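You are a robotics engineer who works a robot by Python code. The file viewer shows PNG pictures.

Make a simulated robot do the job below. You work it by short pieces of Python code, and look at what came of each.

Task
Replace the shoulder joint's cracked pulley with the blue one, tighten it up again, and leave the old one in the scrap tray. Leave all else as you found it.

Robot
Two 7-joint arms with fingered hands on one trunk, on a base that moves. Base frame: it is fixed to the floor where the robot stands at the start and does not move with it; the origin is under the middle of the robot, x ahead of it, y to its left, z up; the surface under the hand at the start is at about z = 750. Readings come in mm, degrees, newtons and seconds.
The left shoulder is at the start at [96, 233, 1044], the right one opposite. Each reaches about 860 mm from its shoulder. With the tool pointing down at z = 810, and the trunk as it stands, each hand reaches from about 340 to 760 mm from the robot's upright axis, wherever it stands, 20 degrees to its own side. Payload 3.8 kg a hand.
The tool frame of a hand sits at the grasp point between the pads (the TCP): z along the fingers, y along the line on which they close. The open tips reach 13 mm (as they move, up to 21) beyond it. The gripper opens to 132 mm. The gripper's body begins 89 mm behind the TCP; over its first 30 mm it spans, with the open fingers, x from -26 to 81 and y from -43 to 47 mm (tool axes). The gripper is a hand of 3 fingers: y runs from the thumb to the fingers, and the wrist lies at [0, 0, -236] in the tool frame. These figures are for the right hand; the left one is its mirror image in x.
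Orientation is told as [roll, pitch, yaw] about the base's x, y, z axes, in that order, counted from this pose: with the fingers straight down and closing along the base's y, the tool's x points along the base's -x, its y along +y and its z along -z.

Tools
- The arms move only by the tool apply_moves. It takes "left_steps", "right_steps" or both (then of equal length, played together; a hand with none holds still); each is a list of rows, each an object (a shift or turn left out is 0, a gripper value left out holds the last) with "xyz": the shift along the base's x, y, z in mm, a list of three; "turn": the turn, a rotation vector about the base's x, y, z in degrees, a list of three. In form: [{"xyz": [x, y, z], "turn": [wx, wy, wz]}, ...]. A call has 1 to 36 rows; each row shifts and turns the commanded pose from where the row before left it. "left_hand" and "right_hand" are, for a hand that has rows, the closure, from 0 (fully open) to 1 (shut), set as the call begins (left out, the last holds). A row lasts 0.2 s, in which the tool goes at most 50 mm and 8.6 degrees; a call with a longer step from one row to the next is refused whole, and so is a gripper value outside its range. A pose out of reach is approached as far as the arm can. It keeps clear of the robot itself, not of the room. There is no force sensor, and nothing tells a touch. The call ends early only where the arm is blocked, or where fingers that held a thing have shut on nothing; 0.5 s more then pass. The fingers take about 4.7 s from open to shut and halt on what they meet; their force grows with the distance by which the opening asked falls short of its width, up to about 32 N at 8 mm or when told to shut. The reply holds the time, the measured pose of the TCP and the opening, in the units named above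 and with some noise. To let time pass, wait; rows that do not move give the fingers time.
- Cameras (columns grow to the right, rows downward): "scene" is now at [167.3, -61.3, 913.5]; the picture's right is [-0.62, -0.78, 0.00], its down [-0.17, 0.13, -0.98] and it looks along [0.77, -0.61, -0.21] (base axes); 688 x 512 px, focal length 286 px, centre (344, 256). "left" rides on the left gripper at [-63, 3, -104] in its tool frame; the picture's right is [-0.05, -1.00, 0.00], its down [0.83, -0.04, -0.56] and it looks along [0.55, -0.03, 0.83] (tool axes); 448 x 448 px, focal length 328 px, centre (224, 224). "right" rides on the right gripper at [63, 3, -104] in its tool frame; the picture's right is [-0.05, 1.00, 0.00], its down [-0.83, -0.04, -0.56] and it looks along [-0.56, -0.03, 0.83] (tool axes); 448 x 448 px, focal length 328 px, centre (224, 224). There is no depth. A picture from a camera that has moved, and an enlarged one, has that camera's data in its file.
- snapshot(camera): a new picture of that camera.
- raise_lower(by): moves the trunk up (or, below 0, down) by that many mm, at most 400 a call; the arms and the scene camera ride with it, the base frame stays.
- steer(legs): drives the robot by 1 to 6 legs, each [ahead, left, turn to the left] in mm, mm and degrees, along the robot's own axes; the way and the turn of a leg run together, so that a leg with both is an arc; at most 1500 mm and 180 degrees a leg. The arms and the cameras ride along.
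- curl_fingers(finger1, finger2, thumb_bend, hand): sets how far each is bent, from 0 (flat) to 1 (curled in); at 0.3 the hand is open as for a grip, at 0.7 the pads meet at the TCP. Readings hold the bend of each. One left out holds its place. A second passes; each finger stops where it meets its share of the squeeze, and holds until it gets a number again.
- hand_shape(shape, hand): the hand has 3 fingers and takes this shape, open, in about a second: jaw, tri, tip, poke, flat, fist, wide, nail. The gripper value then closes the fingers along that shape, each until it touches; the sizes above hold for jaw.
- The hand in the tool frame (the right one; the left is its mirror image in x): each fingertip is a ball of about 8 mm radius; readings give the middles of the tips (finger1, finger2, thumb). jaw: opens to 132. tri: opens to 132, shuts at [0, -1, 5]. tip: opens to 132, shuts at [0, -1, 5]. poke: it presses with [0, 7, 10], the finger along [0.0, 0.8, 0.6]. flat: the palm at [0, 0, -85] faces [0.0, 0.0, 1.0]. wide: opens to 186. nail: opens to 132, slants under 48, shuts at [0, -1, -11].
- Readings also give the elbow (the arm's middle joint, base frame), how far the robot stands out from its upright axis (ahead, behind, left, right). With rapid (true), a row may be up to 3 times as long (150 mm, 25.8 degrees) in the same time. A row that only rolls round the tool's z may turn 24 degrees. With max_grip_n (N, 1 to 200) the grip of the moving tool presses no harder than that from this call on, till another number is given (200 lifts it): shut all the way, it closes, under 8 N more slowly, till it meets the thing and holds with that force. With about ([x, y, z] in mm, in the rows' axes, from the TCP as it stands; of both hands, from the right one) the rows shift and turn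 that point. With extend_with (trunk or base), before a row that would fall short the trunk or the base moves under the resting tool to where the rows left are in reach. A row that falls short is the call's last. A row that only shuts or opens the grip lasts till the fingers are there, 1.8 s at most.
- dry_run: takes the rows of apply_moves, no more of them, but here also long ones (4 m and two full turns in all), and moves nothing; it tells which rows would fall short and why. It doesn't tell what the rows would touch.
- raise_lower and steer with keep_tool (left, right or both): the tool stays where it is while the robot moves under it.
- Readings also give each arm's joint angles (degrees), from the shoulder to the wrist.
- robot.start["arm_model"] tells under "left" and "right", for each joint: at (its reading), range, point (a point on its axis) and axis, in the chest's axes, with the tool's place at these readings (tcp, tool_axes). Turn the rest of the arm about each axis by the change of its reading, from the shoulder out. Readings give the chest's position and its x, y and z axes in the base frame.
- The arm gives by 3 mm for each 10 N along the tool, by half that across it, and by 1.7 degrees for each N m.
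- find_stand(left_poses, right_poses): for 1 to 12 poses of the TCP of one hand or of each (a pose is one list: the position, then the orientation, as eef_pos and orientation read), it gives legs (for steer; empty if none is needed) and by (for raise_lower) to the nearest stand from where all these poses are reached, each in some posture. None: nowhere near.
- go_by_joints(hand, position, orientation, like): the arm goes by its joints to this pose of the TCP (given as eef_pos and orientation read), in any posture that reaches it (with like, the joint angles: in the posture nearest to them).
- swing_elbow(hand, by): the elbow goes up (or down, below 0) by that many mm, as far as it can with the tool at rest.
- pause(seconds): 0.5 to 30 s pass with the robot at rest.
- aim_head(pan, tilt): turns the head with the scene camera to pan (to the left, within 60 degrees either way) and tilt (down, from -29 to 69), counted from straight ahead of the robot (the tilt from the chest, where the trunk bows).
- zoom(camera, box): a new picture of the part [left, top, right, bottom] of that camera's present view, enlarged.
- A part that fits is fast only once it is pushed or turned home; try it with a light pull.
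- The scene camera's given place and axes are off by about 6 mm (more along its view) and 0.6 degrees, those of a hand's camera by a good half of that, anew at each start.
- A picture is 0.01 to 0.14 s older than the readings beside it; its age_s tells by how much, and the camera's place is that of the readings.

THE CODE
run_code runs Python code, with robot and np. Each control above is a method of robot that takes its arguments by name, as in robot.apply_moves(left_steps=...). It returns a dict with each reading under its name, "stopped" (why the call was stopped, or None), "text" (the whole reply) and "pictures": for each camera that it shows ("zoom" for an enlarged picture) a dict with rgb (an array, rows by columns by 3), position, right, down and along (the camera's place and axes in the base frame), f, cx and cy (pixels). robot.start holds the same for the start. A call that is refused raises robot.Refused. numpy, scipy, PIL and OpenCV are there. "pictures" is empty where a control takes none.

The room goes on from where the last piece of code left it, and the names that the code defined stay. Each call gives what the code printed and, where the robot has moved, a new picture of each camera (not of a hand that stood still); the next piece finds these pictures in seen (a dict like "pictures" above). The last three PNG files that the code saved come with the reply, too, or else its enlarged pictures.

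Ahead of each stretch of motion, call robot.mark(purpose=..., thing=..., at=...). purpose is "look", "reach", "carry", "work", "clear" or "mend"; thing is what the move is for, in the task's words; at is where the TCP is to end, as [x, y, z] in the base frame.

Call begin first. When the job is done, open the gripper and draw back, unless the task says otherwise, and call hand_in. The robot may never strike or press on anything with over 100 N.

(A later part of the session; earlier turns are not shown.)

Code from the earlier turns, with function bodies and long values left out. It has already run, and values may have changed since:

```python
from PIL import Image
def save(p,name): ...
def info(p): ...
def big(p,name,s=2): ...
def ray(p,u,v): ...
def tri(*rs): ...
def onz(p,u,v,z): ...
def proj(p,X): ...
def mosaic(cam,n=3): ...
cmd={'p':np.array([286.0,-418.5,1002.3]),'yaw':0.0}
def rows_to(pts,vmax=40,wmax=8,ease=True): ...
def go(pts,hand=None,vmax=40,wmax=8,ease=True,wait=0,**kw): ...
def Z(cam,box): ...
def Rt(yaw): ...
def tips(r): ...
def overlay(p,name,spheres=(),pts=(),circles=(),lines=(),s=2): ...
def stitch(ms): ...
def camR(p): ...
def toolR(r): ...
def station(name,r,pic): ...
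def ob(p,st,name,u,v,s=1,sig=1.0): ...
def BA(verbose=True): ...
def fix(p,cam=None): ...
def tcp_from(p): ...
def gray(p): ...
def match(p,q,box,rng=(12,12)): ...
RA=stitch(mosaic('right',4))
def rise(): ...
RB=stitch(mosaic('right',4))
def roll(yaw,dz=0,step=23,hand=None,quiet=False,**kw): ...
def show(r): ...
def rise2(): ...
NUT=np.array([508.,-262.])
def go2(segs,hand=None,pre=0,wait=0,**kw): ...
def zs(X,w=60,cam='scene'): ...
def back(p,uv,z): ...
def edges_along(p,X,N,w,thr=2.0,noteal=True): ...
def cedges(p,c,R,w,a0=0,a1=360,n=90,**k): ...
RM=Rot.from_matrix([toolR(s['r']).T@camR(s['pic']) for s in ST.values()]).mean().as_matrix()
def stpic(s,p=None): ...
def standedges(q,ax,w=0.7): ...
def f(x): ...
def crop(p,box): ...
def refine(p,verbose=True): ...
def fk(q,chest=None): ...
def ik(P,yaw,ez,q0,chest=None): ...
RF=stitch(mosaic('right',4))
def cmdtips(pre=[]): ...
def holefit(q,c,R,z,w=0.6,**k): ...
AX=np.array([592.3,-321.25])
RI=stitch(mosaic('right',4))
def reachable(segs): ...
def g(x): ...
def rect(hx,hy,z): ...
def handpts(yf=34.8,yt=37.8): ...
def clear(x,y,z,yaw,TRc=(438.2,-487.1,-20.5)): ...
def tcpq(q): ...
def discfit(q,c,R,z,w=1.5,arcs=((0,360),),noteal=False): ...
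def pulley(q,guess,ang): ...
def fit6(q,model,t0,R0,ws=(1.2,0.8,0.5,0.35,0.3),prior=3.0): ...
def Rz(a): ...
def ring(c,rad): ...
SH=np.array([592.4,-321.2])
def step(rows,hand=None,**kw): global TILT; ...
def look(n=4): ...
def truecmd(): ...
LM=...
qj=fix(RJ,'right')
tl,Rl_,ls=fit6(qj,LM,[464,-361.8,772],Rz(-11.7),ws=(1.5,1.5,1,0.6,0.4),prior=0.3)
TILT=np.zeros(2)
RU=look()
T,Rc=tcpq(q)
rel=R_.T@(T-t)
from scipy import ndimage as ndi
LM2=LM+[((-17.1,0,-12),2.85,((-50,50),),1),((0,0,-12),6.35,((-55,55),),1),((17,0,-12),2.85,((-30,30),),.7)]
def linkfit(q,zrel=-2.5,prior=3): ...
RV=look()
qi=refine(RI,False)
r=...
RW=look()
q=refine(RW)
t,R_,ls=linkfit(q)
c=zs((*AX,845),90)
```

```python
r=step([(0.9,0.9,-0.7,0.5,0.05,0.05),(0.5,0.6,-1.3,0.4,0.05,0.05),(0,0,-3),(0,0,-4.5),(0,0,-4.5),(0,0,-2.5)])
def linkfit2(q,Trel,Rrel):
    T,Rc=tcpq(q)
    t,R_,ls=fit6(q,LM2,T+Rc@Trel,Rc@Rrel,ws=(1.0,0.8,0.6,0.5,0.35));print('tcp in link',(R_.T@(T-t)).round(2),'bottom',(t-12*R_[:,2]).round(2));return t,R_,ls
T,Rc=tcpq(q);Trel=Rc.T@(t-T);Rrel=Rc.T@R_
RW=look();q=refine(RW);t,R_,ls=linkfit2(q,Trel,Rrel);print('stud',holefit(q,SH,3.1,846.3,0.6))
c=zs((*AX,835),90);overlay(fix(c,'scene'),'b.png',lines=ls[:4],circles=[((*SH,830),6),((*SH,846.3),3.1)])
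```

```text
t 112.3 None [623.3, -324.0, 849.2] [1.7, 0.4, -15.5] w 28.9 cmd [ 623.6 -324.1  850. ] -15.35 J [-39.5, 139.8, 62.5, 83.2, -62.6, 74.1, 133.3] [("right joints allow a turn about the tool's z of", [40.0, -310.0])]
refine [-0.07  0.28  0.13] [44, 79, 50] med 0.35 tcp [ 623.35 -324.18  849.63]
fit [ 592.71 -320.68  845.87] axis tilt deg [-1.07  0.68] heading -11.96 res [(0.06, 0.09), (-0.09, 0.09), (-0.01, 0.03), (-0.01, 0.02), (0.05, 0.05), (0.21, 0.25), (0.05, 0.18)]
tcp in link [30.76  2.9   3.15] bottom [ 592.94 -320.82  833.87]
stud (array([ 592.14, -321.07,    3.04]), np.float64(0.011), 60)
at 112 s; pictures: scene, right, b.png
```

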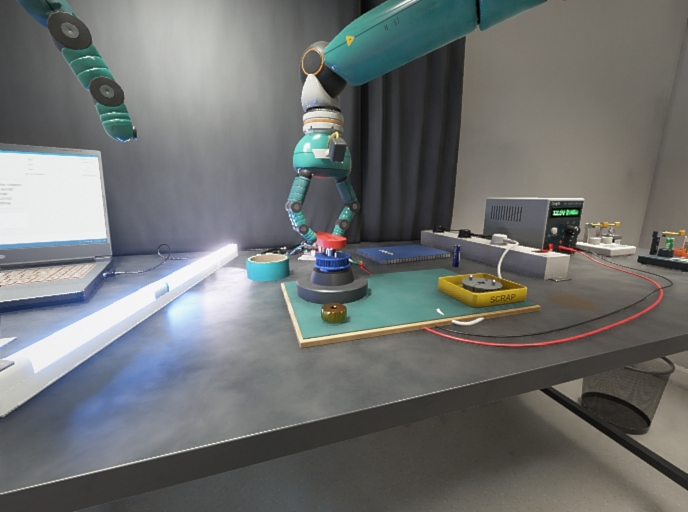

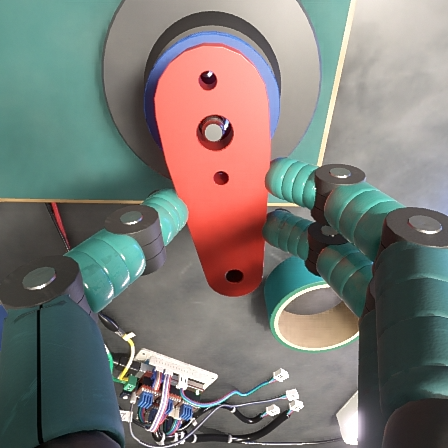

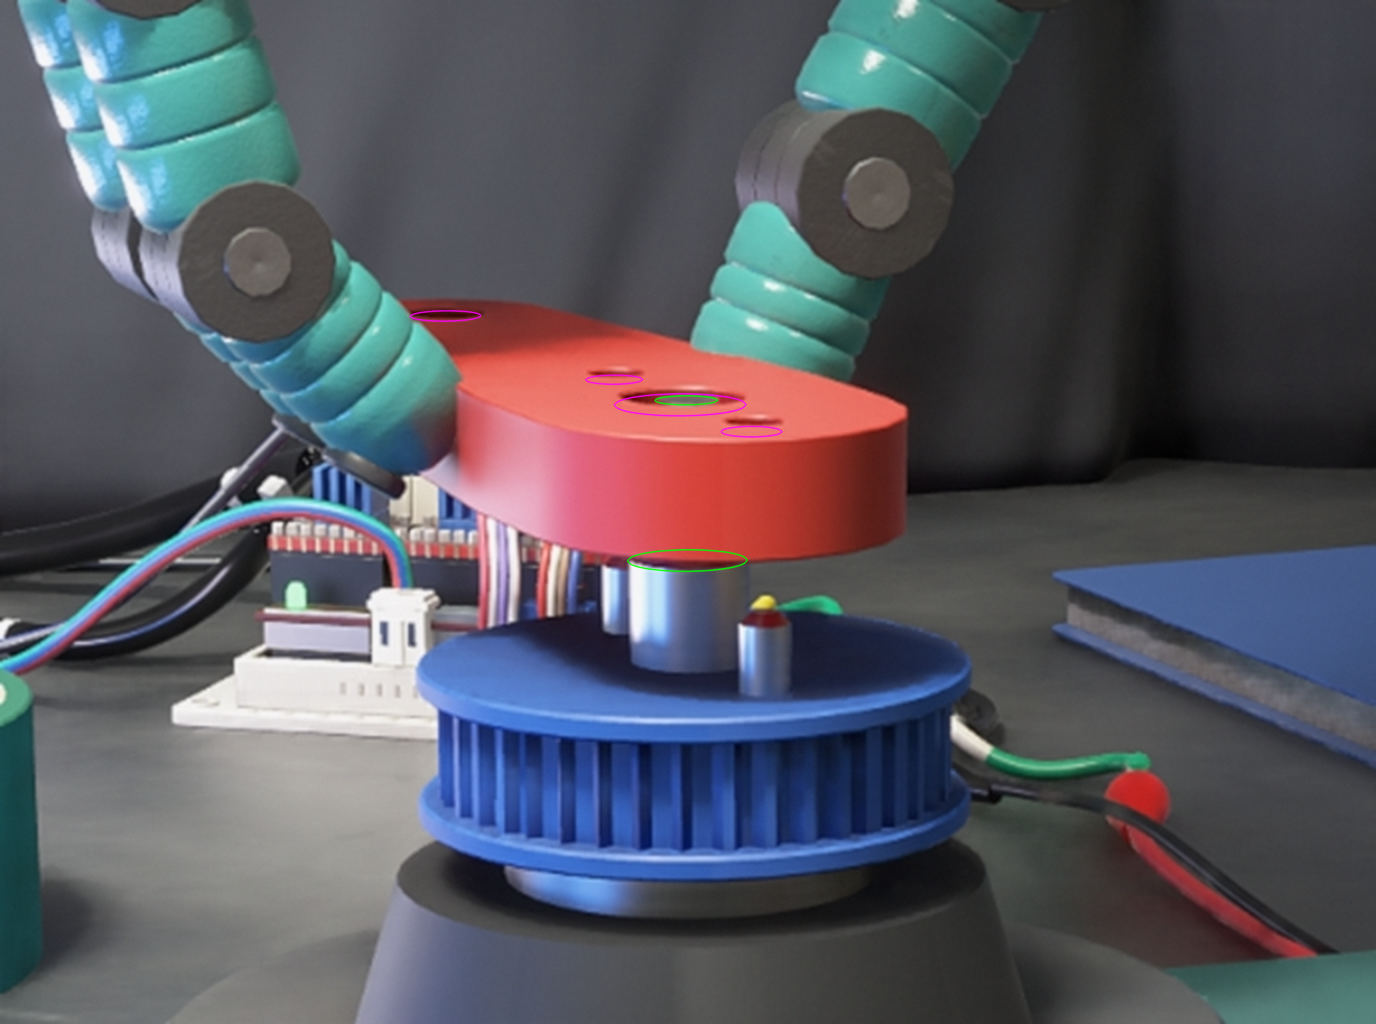

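```python
r=step([(-0.4,-0.6,-1.5,0,0,0.2),(0,0,-2),(0,0,-2),(0,0,-2),(0,0,-1.8)])
RW=look();q=refine(RW);t,R_,ls=linkfit2(q,Trel,Rrel)
if t[2]<837.8 and np.degrees(np.hypot(*R_[:2,2]))<2.5:
    dz=t[2]+0.6-832.1+0.6
    r=step([(0,0,-dz*k) for k in (0.3,0.35,0.25,0.1)])
    RW=look();q=refine(RW);t,R_,ls=linkfit2(q,Trel,Rrel)
c=zs((*AX,830),90);overlay(fix(c,'scene'),'b.png',circles=[((*SH,832.1),6.5)])
overlay(crop(q,(550,100,1200,850)),'a.png',s=1)
```

```text
t 113.8 None [624.6, -324.9, 838.9] [1.8, 0.3, -15.2] w 28.9 cmd [ 623.2 -324.7  840.7] -15.15 J [-42.4, 139.6, 64.8, 83.4, -64.2, 73.5, 133.4] [("right joints allow a turn about the tool's z of", [40.0, -310.0])]
refine [-0.67  1.08 -0.28] [44, 76, 50] med 0.35 tcp [ 623.09 -324.74  839.84]
fit [ 592.09 -321.42  837.12] axis tilt deg [-0.83 -1.52] heading -11.44 res [(0.03, 0.05), (-0.01, 0.03), (-0.02, 0.03), (0.0, 0.02), (0.0, 0.12), (-0.14, 0.24), (-0.15, 0.18)]
tcp in link [31.07  2.96  2.36] bottom [ 592.27 -321.11  825.13]
t 114.7 None [623.5, -325.3, 834.6] [1.6, 0.5, -15.1] w 28.9 cmd [ 623.2  -324.7   834.48] -15.15 J [-42.8, 139.8, 64.5, 83.5, -64.2, 72.9, 133.4] [("right joints allow a turn about the tool's z of", [40.0, -310.0])]
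refine [-0.41  0.78  0.13] [44, 77, 50] med 0.34 tcp [ 623.14 -324.57  835.06]
fit [ 592.15 -321.25  832.23] axis tilt deg [-0.88 -1.16] heading -11.48 res [(0.01, 0.04), (-0.02, 0.03), (-0.01, 0.04), (-0.0, 0.02), (-0.06, 0.19), (-0.0, 0.21), (-0.16, 0.17)]
tcp in link [31.06  2.97  2.41] bottom [ 592.33 -321.    820.24]
at 115 s; pictures: scene, right, b.png, a.png
```

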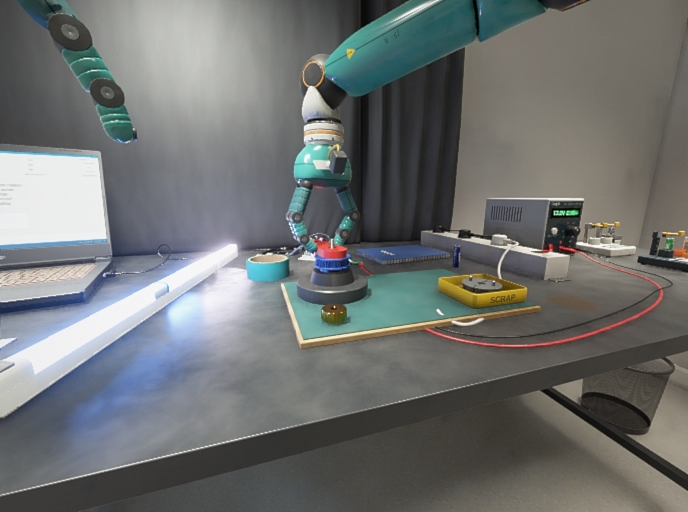

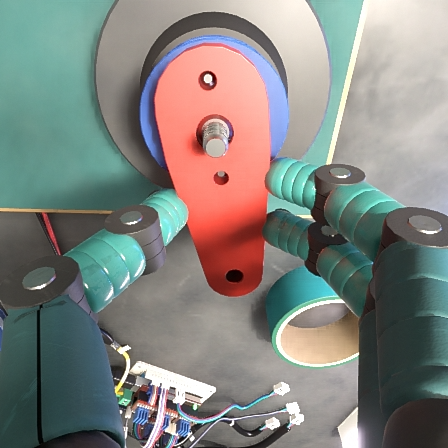

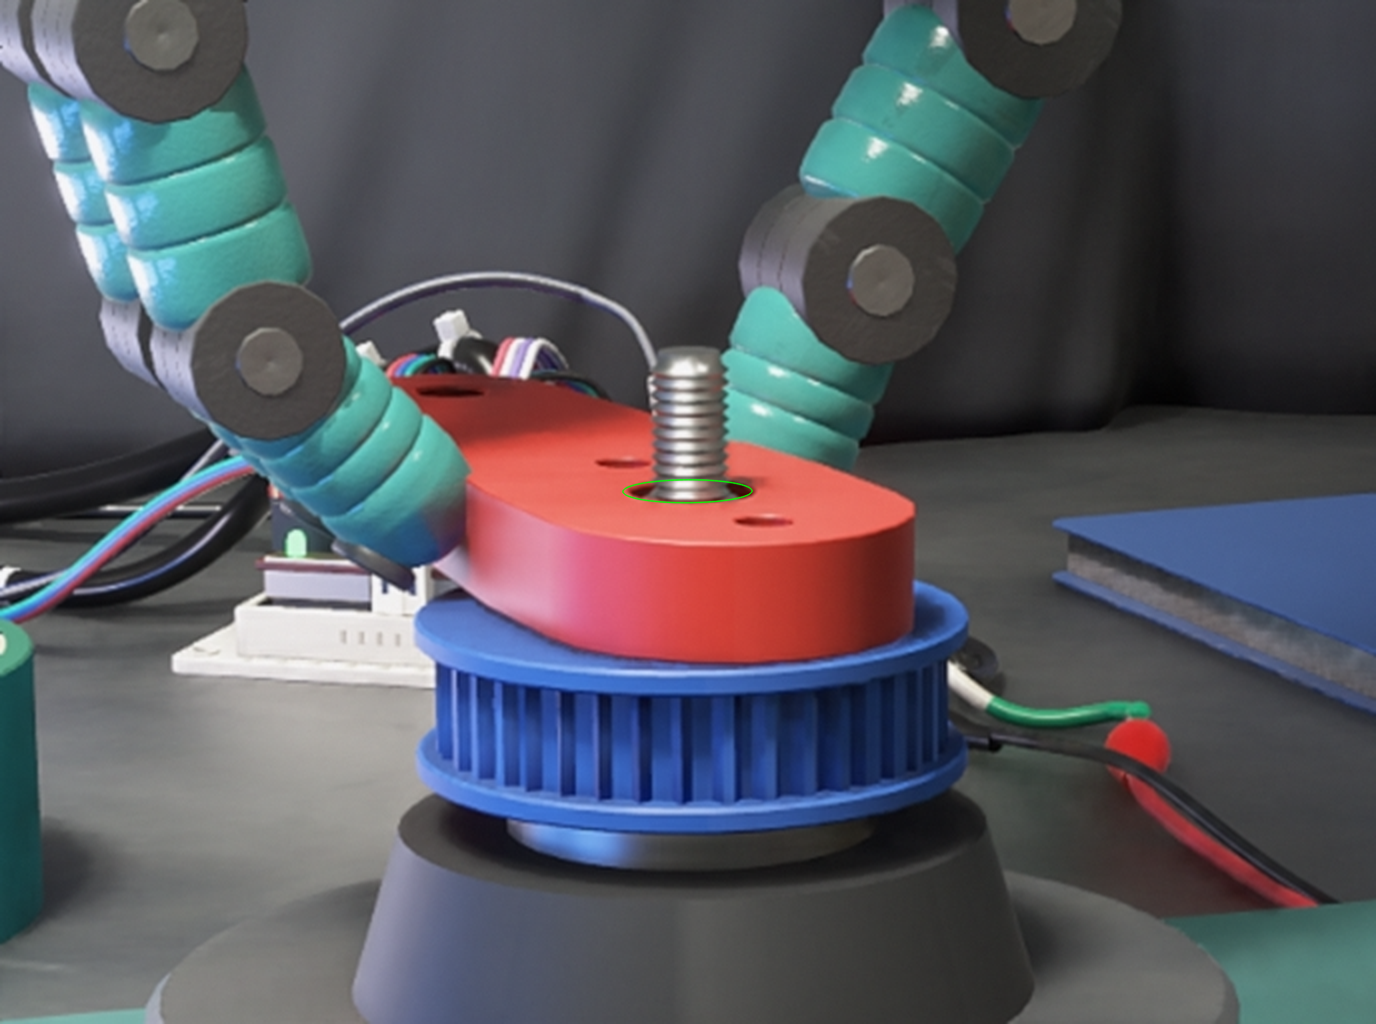

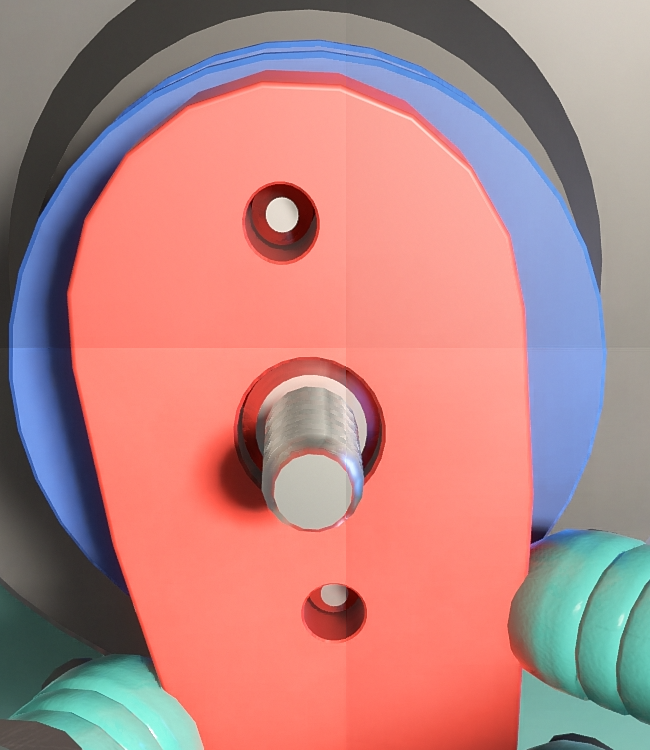

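```python
print(TILT);qf=refine(RF,False);print('nut',holefit(qf,NUT,15.2,776.2,2.0))
robot.mark(purpose='clear',thing='red link',at=[622,-326,868])
tx,ty=-TILT+[0.05,0.05]
r=step([(0,0,0),(-0.3,-1.5,6,0,0,0),(0,0,13,tx/2,ty/2,0),(-1,0,14,tx/2,ty/2,3)],hand=0.62)
cmd['p']=truecmd();print(cmd)
c=zs((*AX,830),90);save(c,'a.png')
N=np.array([507.6,-262.2,776.2])
robot.mark(purpose='reach',thing='thumb nut',at=N.tolist())
r=go2(reachable([([(605,-317,880,8),(545,-284,878,62),(513,-266,852,105),(N[0],N[1],815,132),(N[0],N[1],792,140)],25,8.5),([(*N,140)],6,8)]))
RX=look();q=fix(RX,'right');T,Rc=tcpq(q)
x,m,n=discfit(q,N,15.05,776.2,w=2);hb=holefit(q,x,4.45,x[2],0.8);print(x,m,hb,'rel',x-T)
qa=refine(RA,False);print('ref',holefit(qa,SH,15,848.4,0.8),holefit(qa,SH,4.45,848.4,0.5))
qb=refine(RB,False);print('ref',holefit(qb,SH,15,848.9,0.8),holefit(qb,SH,4.45,848.9,0.5))
overlay(crop(q,(600,550,1300,1100)),'b.png',circles=[(x,15.05),((*hb[0][:2],x[2]),hb[0][2])],s=1)
```

```text
[ 1.87 -0.14]
nut (array([ 506.99, -262.28,   15.26]), np.float64(0.018), 24)
t 116.8 None [622.2, -328.2, 867.0] [0.2, -0.1, -12.3] w 49.7 cmd [ 621.9  -326.2   867.48] -12.15 J [-38.7, 139.3, 64.3, 83.3, -64.4, 77.3, 131.0] [("right joints allow a turn about the tool's z of", [40.0, -300.0])]
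{'p': array([ 621.6 , -326.1 ,  866.27]), 'yaw': -12.149999999999999}
t 121.8 None [508.1, -261.0, 776.5] [0.1, 0.1, 140.0] w 49.7 cmd [ 507.6 -262.2  776.2] 140.0 J [-47.3, 133.2, 67.6, 116.3, -80.8, 65.6, 7.1] [("right joints allow a turn about the tool's z of", [160.0, -180.0])]
[ 508.22342448 -262.97895048  778.09900416] 0.014 (array([ 508.21, -262.99,    4.48]), np.float64(0.013), 60) rel [ 1.56058999 -0.04927371  1.96859513]
ref (array([ 592.48, -321.25,   15.27]), np.float64(0.015), 59) (array([ 592.32, -321.17,    4.4 ]), np.float64(0.029), 60)
ref (array([ 591.97, -321.73,   15.33]), np.float64(0.023), 60) (array([ 591.94, -321.74,    4.55]), np.float64(0.017), 60)
at 122 s; pictures: scene, right, a.png, b.png
```

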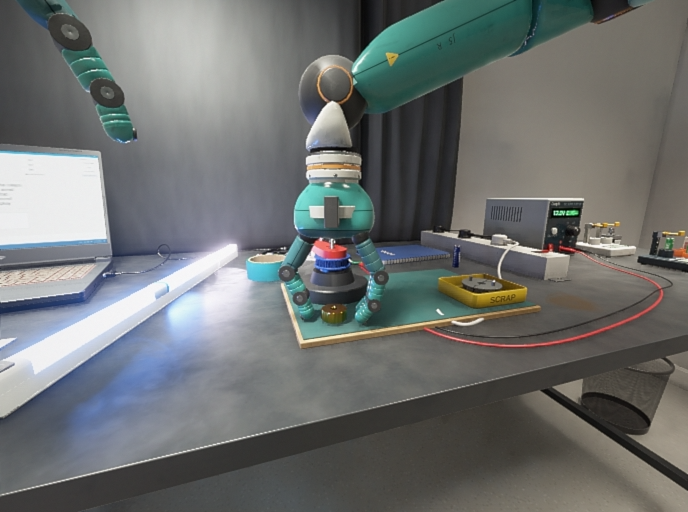

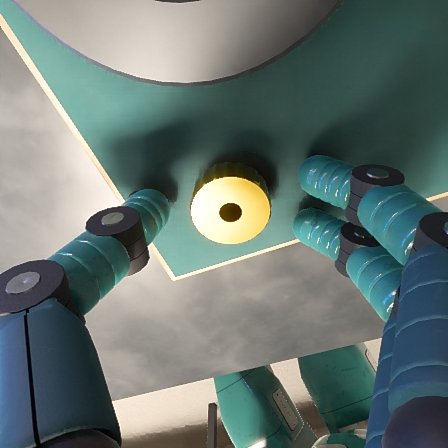

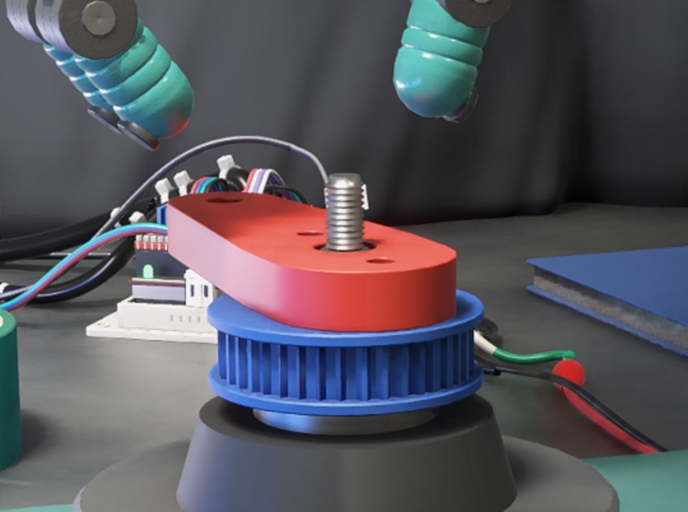

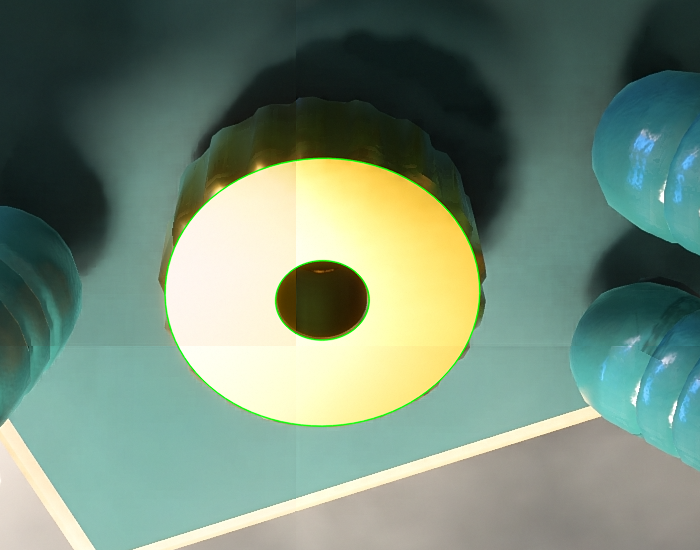

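```python
r=step([(0.5,0.5,-0.5),(0,0,0),(0,0,0),(0,0,0),(0,0,0)],hand=1.0,max_grip_n=18);print(r['right_fingertips'])
NM=[((0,0,0),15.3,((-50,50),(125,250)),1),((0,0,0),4.48,((0,360),),.5)]
RX=look();q=fix(RX,'right');T,Rc=tcpq(q);t,R_,ls=fit6(q,NM,T+[0,0,0.8],Rz(0),prior=3);print('in tool',Rc.T@(t-T))
assert 18<r['right_width']<30
robot.mark(purpose='carry',thing='thumb nut, onto the stud',at=[592.4,-321.2,853])
r=go2(reachable([([(508,-262,795,142),(512,-265,845,175),(540,-284,880,222),(585,-316,882,272),(592.4,-321.2,878,286),(592.4,-321.2,866,286)],22,8.5)]))
RY=look();q=refine(RY);T,Rc=tcpq(q);t,R_,ls=fit6(q,NM,T+[0,0,0.8],Rz(0),prior=3);print('in tool',Rc.T@(t-T),truecmd())
overlay(crop(q,(600,500,1300,1100)),'a.png',lines=ls,s=1)
c=zs((*AX,850),60);overlay(fix(c,'scene'),'b.png',lines=ls+[ring(t-[0,0,16],10),ring(t-[0,0,12.5],16)],circles=[((*SH,832.1),6.5),((*SH,846.3),3.1)])
```

```text
t 124.2 None [506.3, -260.7, 775.9] [0.0, 0.1, 139.9] w 22.0 cmd [ 508.1 -261.7  775.7] 140.0 J [-47.3, 133.4, 67.6, 116.2, -80.8, 65.5, 7.1] [("right joints allow a turn about the tool's z of", [160.0, -180.0])]
[[11.9, 20.3, 4.5], [-11.6, 19.6, 5.3], [-0.4, -19.4, 4.6]]
fit [ 506.38 -264.62  775.78] axis tilt deg [-1.34 -0.97] heading -0.01 res [(-0.01, 0.01), (0.03, 0.04)]
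in tool [ 0.12788978  2.2571007  -0.85931494]
t 128.6 None [591.0, -320.0, 867.1] [0.1, 0.0, -74.0] w 21.7 cmd [ 592.4 -321.2  866. ] 286.0 J [-48.3, 133.5, 80.3, 92.4, -72.3, 82.3, -159.8] [("right joints allow a turn about the tool's z of", [330.0, -10.0])]
refine [-1.46 -0.42  0.18] [80, 80, 50] med 0.26 tcp [ 591.73 -320.04  866.69]
fit [ 593.66 -319.75  866.73] axis tilt deg [0.63 0.22] heading -0.0 res [(-0.01, 0.02), (-0.02, 0.07)]
in tool [-0.25104617  1.93316636 -0.03589893] [ 592.3  -321.22  866.  ]
at 129 s; pictures: scene, right, a.png, b.png
```

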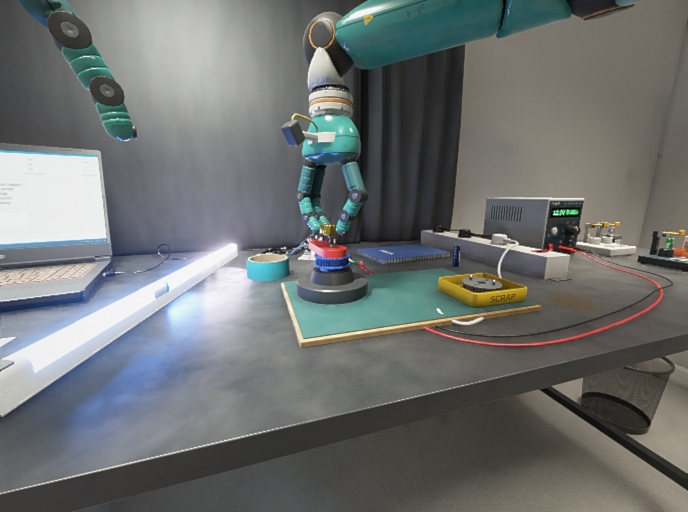

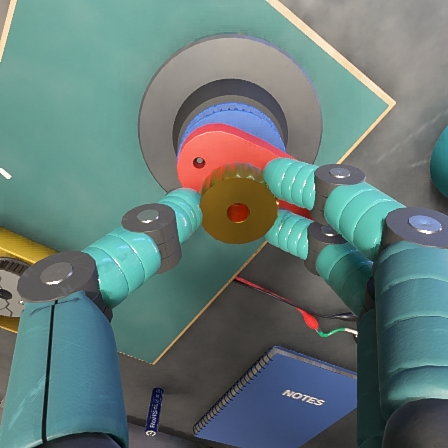

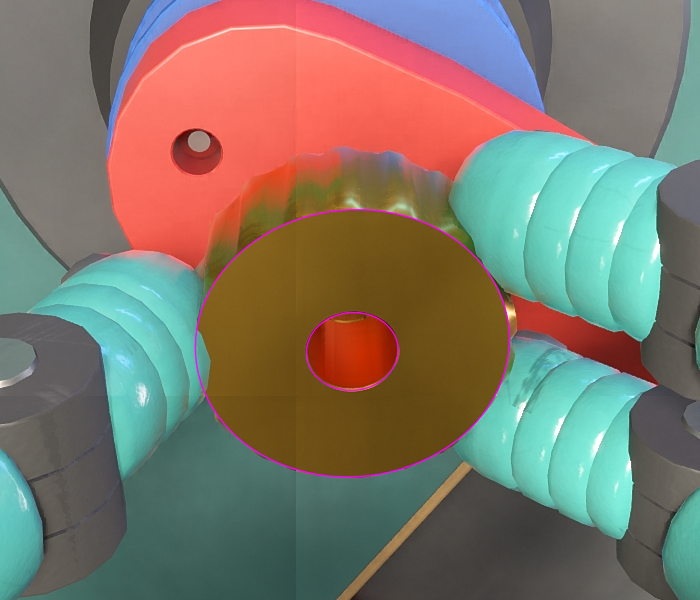

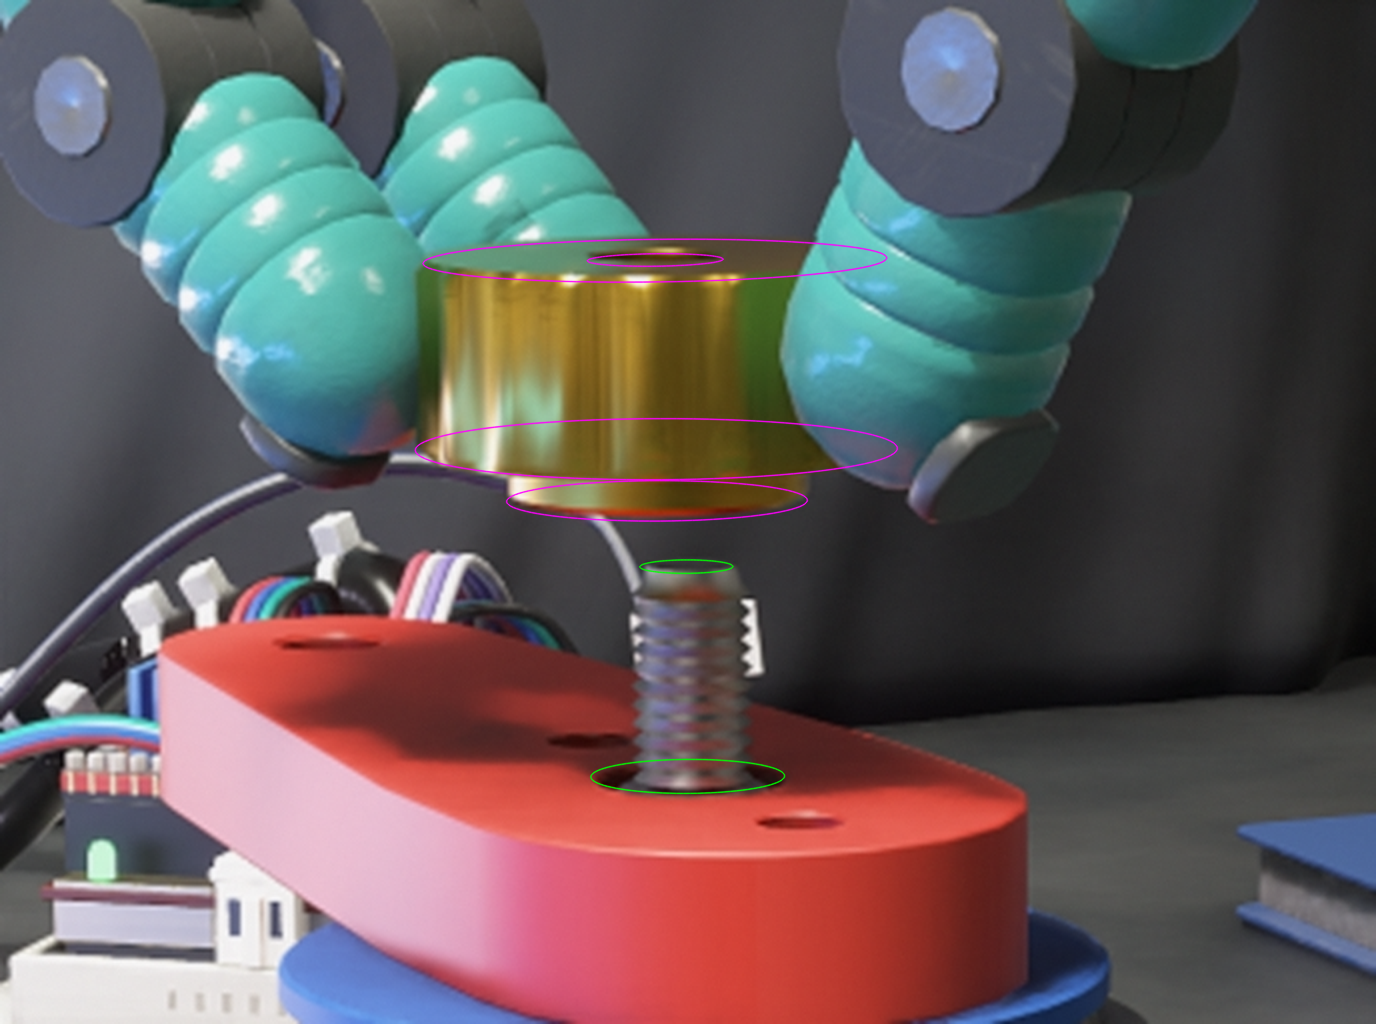

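```python
def nutnow(pr=3):
    global q,RY
    RY=look();q=refine(RY);T,Rc=tcpq(q);t,R_,ls=fit6(q,NM,T+Rc@NREL,Rz(0),prior=pr);print('in tool',(Rc.T@(t-T)).round(2));return t,R_,ls
NREL=Rc.T@(t-T)
r=step([(-0.8,-0.7,-1.5),(-0.5,-0.45,-1.5)])
t,R_,ls=nutnow();e=np.array([592.35,-321.2])-t[:2];print('err',e)
if np.linalg.norm(e)<0.9:
    r=step([(*(e*0.6),-0.8),(0,0,-1.5),(0,0,-1.7),(0,0,-1.5)])
    t,R_,ls=nutnow()
c=zs((*AX,848),60);overlay(fix(c,'scene'),'b.png',lines=ls,circles=[((*SH,832.1),6.5)],s=1)
```

```text
t 129.3 None [590.1, -321.3, 863.4] [0.1, 0.0, -74.0] w 21.7 cmd [ 591.1  -322.35  863.  ] 286.0 J [-48.5, 133.2, 80.0, 93.0, -72.5, 81.9, -159.6] [("right joints allow a turn about the tool's z of", [330.0, -10.0])]
refine [-0.24  1.31 -0.44] [80, 80, 50] med 0.3 tcp [ 589.36 -320.88  863.48]
fit [ 591.28 -320.6   863.51] axis tilt deg [0.73 0.32] heading -0.0 res [(-0.0, 0.02), (-0.02, 0.07)]
in tool [-0.25  1.93 -0.02]
err [ 1.06864551 -0.60084408]
at 129 s; pictures: scene, right, b.png
```

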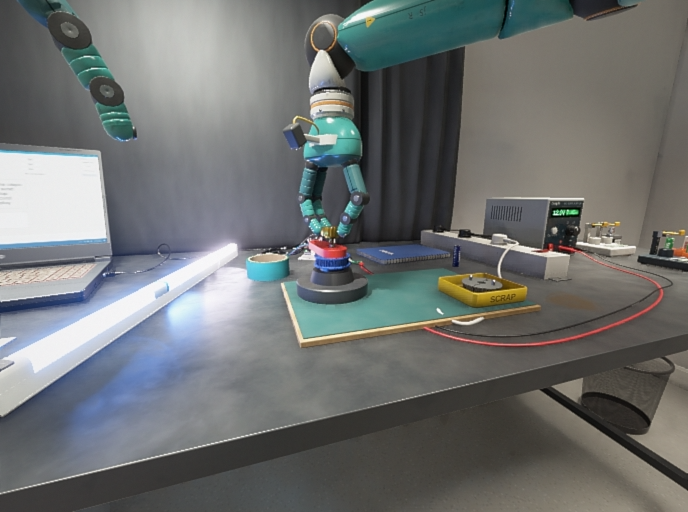

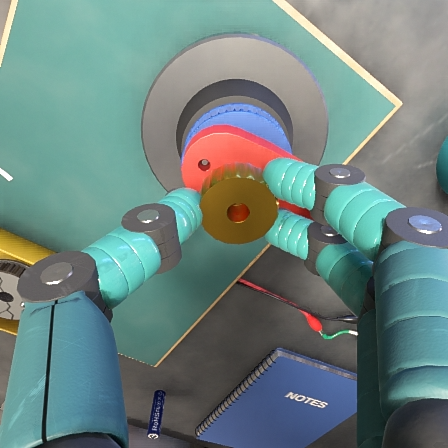

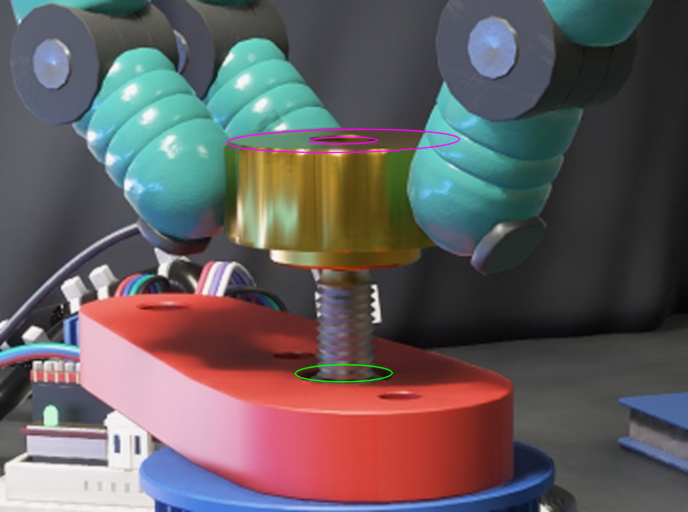

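```python
r=step([(0.6,-0.45,-0.6),(0,0,-1.3),(0,0,-1.6),(0,0,-1.5)])
t,R_,ls=nutnow()
if t[2]<859.6:
    r=step([(0,0,-1.6),(0,0,-2),(0,0,-1.6),(0,0,-1.0)])
    t,R_,ls=nutnow()
c=zs((*AX,845),60);overlay(fix(c,'scene'),'b.png',lines=ls,circles=[((*SH,832.1),6.5)],s=1)
```

```text
t 130.6 None [591.2, -322.0, 858.1] [0.1, 0.0, -74.1] w 21.7 cmd [ 591.7 -322.8  858. ] 286.0 J [-48.9, 133.5, 79.6, 92.5, -72.6, 81.1, -159.9] [("right joints allow a turn about the tool's z of", [330.0, -10.0])]
refine [-1.24  0.84  0.09] [80, 80, 50] med 0.21 tcp [ 591.53 -322.09  858.06]
fit [ 593.39 -322.03  857.75] axis tilt deg [0.61 0.33] heading -0.0 res [(-0.01, 0.04), (-0.03, 0.05)]
in tool [-0.46  1.8   0.31]
t 131.5 None [590.8, -323.5, 853.1] [0.1, 0.1, -74.0] w 21.0 cmd [ 591.7 -322.8  851.8] 286.0 J [-49.4, 133.5, 79.2, 92.6, -72.8, 80.3, -160.1] [("right joints allow a turn about the tool's z of", [330.0, -10.0])]
refine [-0.47  1.07 -0.01] [80, 80, 50] med 0.27 tcp [ 591.34 -322.08  852.81]
fit [ 592.63 -321.41  853.35] axis tilt deg [0.35 0.13] heading -0.0 res [(-0.01, 0.02), (0.02, 0.06)]
in tool [ 0.28  1.42 -0.54]
at 132 s; pictures: scene, right, b.png
```

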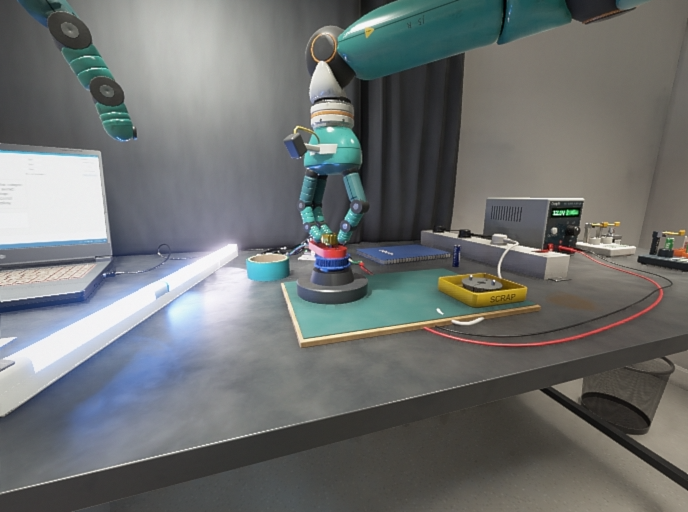

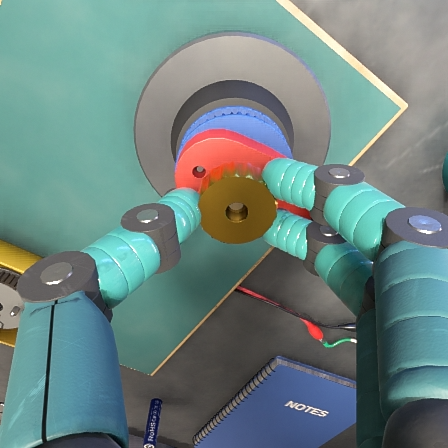

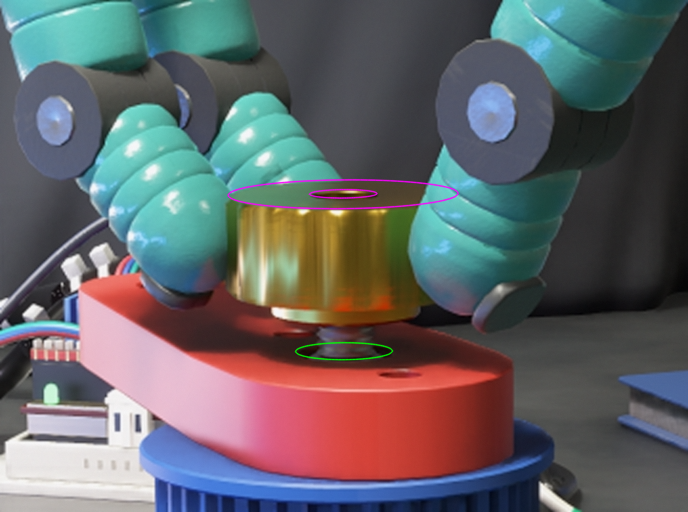

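```python
def screw(yaw,dz,off=0.0,hand=None,stepdeg=23,axis=(592.4,-321.3),**kw):
    y0=cmd['yaw'];d=yaw-y0;n=int(np.ceil(abs(d)/stepdeg));w=np.r_[0.5,np.ones(max(n-1,0)),0.5];s=np.r_[0,np.cumsum(w)]/w.sum()
    ys=y0+d*s;ideal=np.array(axis)-off*np.stack([-np.sin(np.radians(ys)),np.cos(np.radians(ys))],1)
    xy=ideal+np.outer(np.clip(1-s*2,0,1),cmd['p'][:2]-ideal[0])
    P=np.c_[xy,cmd['p'][2]+dz*s,0*s,0*s,ys]
    rows=[tuple(a) for a in np.diff(P,axis=0)]
    if hand is not None: rows=[(0,0,0)]+rows
    return step(rows,hand=hand,**kw)
BOX=[299,226,361,272]
nref=Z('scene',BOX);save(nref,'a.png')
robot.mark(purpose='work',thing='screw the thumb nut down',at=[592.4,-321.2,851])
try:
    r=screw(-36,-1.1,off=1.3)
except robot.Refused as e:
    print(e);r=screw(125,-0.55,off=1.3,stepdeg=8.4);r=screw(-36,-0.55,off=1.3,stepdeg=8.4)
t,R_,ls=nutnow()
c=Z('scene',BOX);save(c,'b.png')
```

```text
t 134.9 None [592.7, -323.2, 850.7] [0.1, -0.2, -36.3] w 21.0 cmd [ 591.64 -322.35  850.7 ] -36.0 J [-34.4, 136.0, 58.9, 93.1, -65.5, 73.2, 159.8] [("right joints allow a turn about the tool's z of", [10.0, -330.0])]
refine [-1.59  1.3   0.69] [80, 80, 50] med 0.22 tcp [ 591.5  -322.36  851.48]
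fit [ 592.23 -321.13  852.5 ] axis tilt deg [0.16 0.42] heading -0.0 res [(-0.01, 0.02), (0.03, 0.05)]
in tool [ 0.13  1.43 -1.02]
at 135 s; pictures: scene, right, a.png, b.png
```

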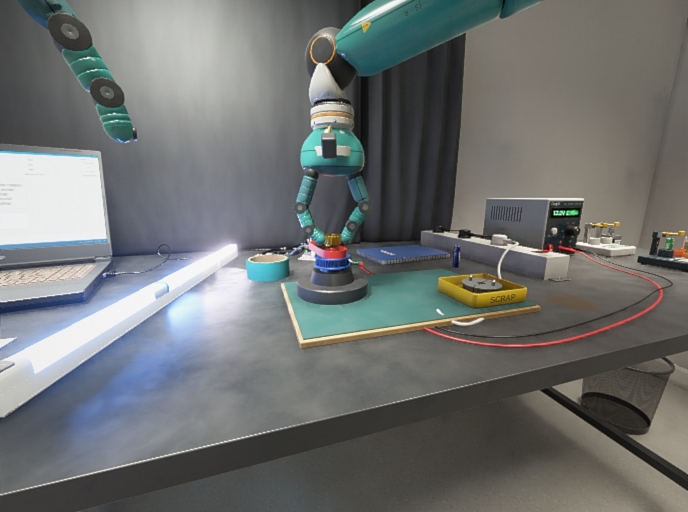

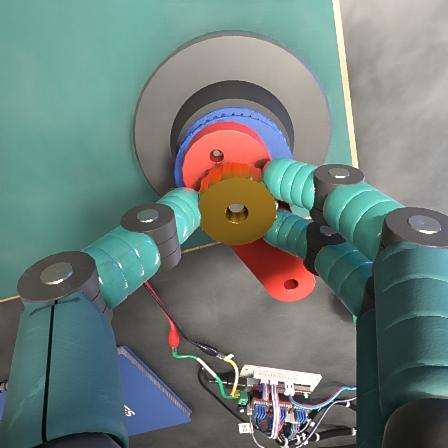

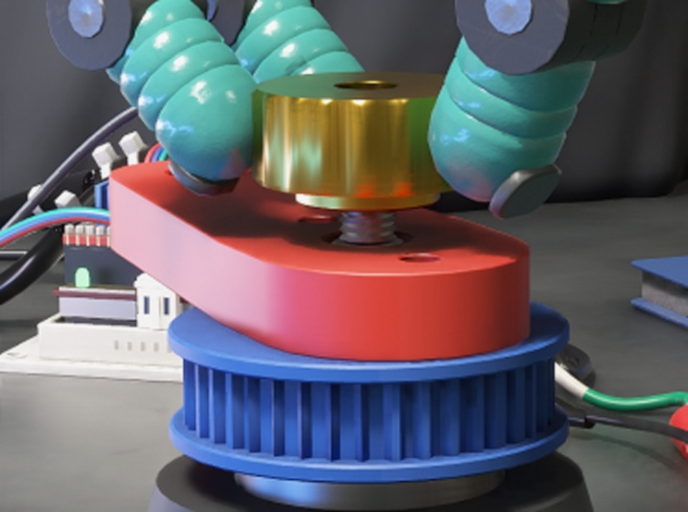

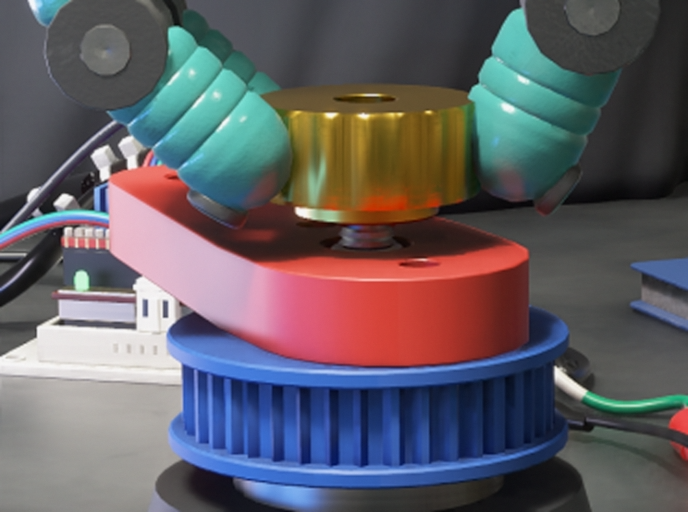

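```python
WD=(np.array([592.4,-321.2,850])-fix(nref,'scene')['position'])@np.array(nref['along'])
def gap():
    c=Z('scene',BOX);a=match(nref,c,(325,76,408,95),(12,60));b=match(nref,c,(200,400,540,480),(20,25))
    v=5.0-(a[1]-b[1])*WD/nref['f']/0.985;print('nut',a,'pulley',b,'gap mm',round(v,2));return c,v
c,v=gap();tot=322
for i in range(3):
    ztop=848.35+v
    r=screw(286,ztop+0.1-cmd['p'][2],hand=0.71)
    r=screw(-36,-1.12,hand=1.0,max_grip_n=18);tot+=322
    c,v=gap();ex=5-tot/360*1.25;print('expected',round(ex,2))
    if abs(v-ex)>0.3 or r['stopped'] or 'out of reach' in r['text']: break
save(c,'a.png')
```

```text
nut [-1.74 13.11  0.76] pulley [-0.91  5.25  0.99] gap mm 3.9
t 139.4 None [592.8, -321.8, 852.9] [0.3, 0.0, -73.7] w 36.9 cmd [ 592.4  -321.3   852.35] 286.0 J [-49.5, 133.6, 79.1, 92.7, -73.0, 79.9, -160.1] [("right joints allow a turn about the tool's z of", [330.0, -10.0])]
t 143.8 None [592.2, -321.1, 851.1] [0.2, -0.3, -36.3] w 22.7 cmd [ 592.4  -321.3   851.23] -36.0 J [-34.4, 136.0, 59.0, 93.1, -65.6, 73.3, 160.0] [("right joints allow a turn about the tool's z of", [10.0, -330.0])]
nut [-3.62 12.8   0.76] pulley [-3.63 -2.82  0.99] gap mm 2.82
expected 2.76
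t 148.3 None [591.4, -320.5, 850.0] [0.2, 0.0, -74.1] w 37.7 cmd [ 592.4  -321.3   851.27] 286.0 J [-50.6, 133.6, 80.5, 92.9, -73.5, 80.3, -159.4] [("right joints allow a turn about the tool's z of", [330.0, -10.0])]
t 152.7 None [591.4, -321.3, 850.3] [0.0, 0.1, -36.0] w 22.4 cmd [ 592.4  -321.3   850.15] -36.0 J [-35.2, 136.2, 59.6, 92.8, -65.4, 73.6, 159.5] [("right joints allow a turn about the tool's z of", [10.0, -330.0])]
nut [-3.32 28.93  0.76] pulley [-2.57  5.32  0.99] gap mm 1.7
expected 1.65
t 157.2 None [593.7, -321.4, 850.8] [0.1, -0.2, -73.7] w 39.3 cmd [ 592.4  -321.3   850.15] 286.0 J [-47.9, 134.2, 76.8, 92.6, -72.4, 79.2, -160.2] [("right joints allow a turn about the tool's z of", [340.0, -10.0])]
t 161.8 None [593.3, -321.1, 848.4] [0.1, -0.1, -36.1] w 23.1 cmd [ 592.4  -321.3   849.03] -36.0 J [-30.6, 137.5, 53.0, 93.2, -62.8, 70.7, 158.6] [("right joints allow a turn about the tool's z of", [20.0, -330.0])]
nut [-1.27 38.63  0.73] pulley [-1.26  6.86  0.99] gap mm 0.56
expected 0.53
at 162 s; pictures: scene, a.png
```

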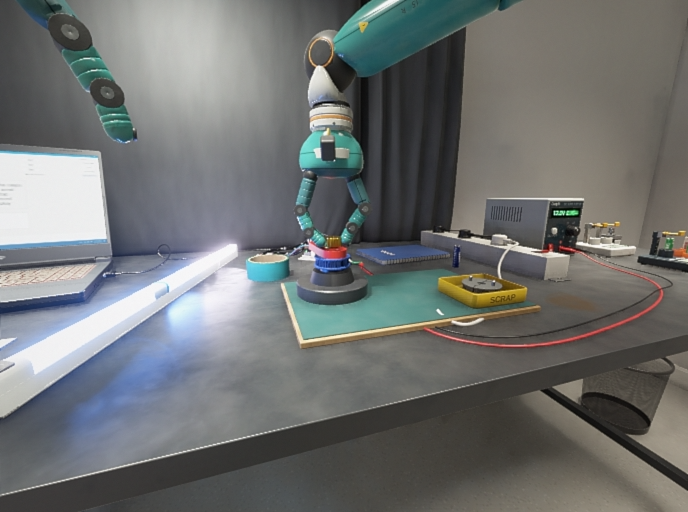

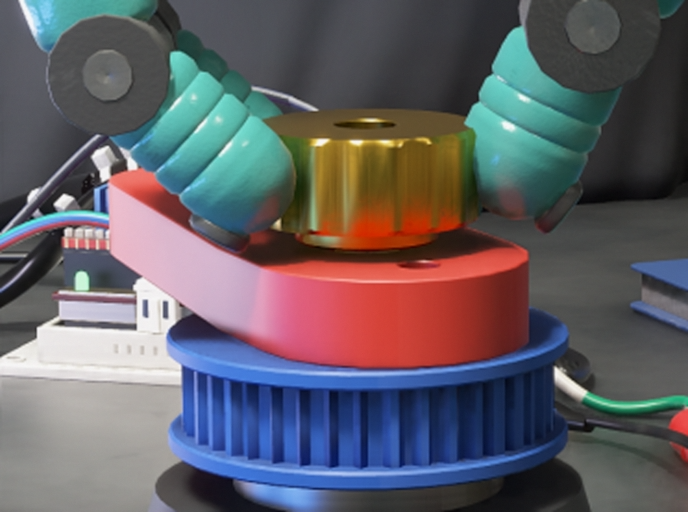

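```python
robot.mark(purpose='work',thing='tighten the thumb nut',at=[592.4,-321.3,848.6])
r=screw(200,0.15,hand=0.71)
r=screw(60,-0.5,hand=1.0,max_grip_n=200)
def camyaw(p):
    Rc=camR(p)@RM.T;return round(float(np.degrees(np.arctan2(-Rc[1,0],-Rc[0,0]))),2)
k0=Z('right',[180,145,290,255]);c,v=gap();print(camyaw(k0))
r=screw(30,-0.05,stepdeg=12)
k1=Z('right',[180,145,290,255]);c1,v=gap();print(camyaw(k1))
Image.fromarray(np.hstack([k0['rgb'],k1['rgb']]).astype(np.uint8)).resize((1344,672),Image.LANCZOS).save('a.png');save(c1,'b.png')
```

```text
t 165.7 None [593.1, -321.8, 846.7] [0.2, -0.1, -159.8] w 38.5 cmd [ 592.4  -321.3   849.18] 200.0 J [-43.0, 134.8, 69.8, 92.8, -70.0, 76.7, -74.9] [("right joints allow a turn about the tool's z of", [250.0, -100.0])]
t 168.8 None [592.8, -320.4, 847.0] [0.3, -0.2, 59.6] w 21.9 cmd [ 592.4  -321.3   848.68] 60.0 J [-36.1, 136.2, 60.1, 92.6, -65.6, 73.2, 63.7] [("right joints allow a turn about the tool's z of", [110.0, -240.0])]
nut [ 6.41 40.54  0.2 ] pulley [1.62 5.83 0.98] gap mm 0.15
59.55
t 170.0 None [591.9, -322.6, 846.4] [0.2, -0.1, 30.5] w 22.2 cmd [ 592.4  -321.3   848.63] 30.0 J [-34.3, 136.4, 57.7, 93.0, -64.8, 72.5, 92.6] [("right joints allow a turn about the tool's z of", [80.0, -270.0])]
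nut [ 12.   -23.38   0.47] pulley [15.95  7.56  0.9 ] gap mm 9.33
30.5
at 170 s; pictures: scene, right, a.png, b.png
```

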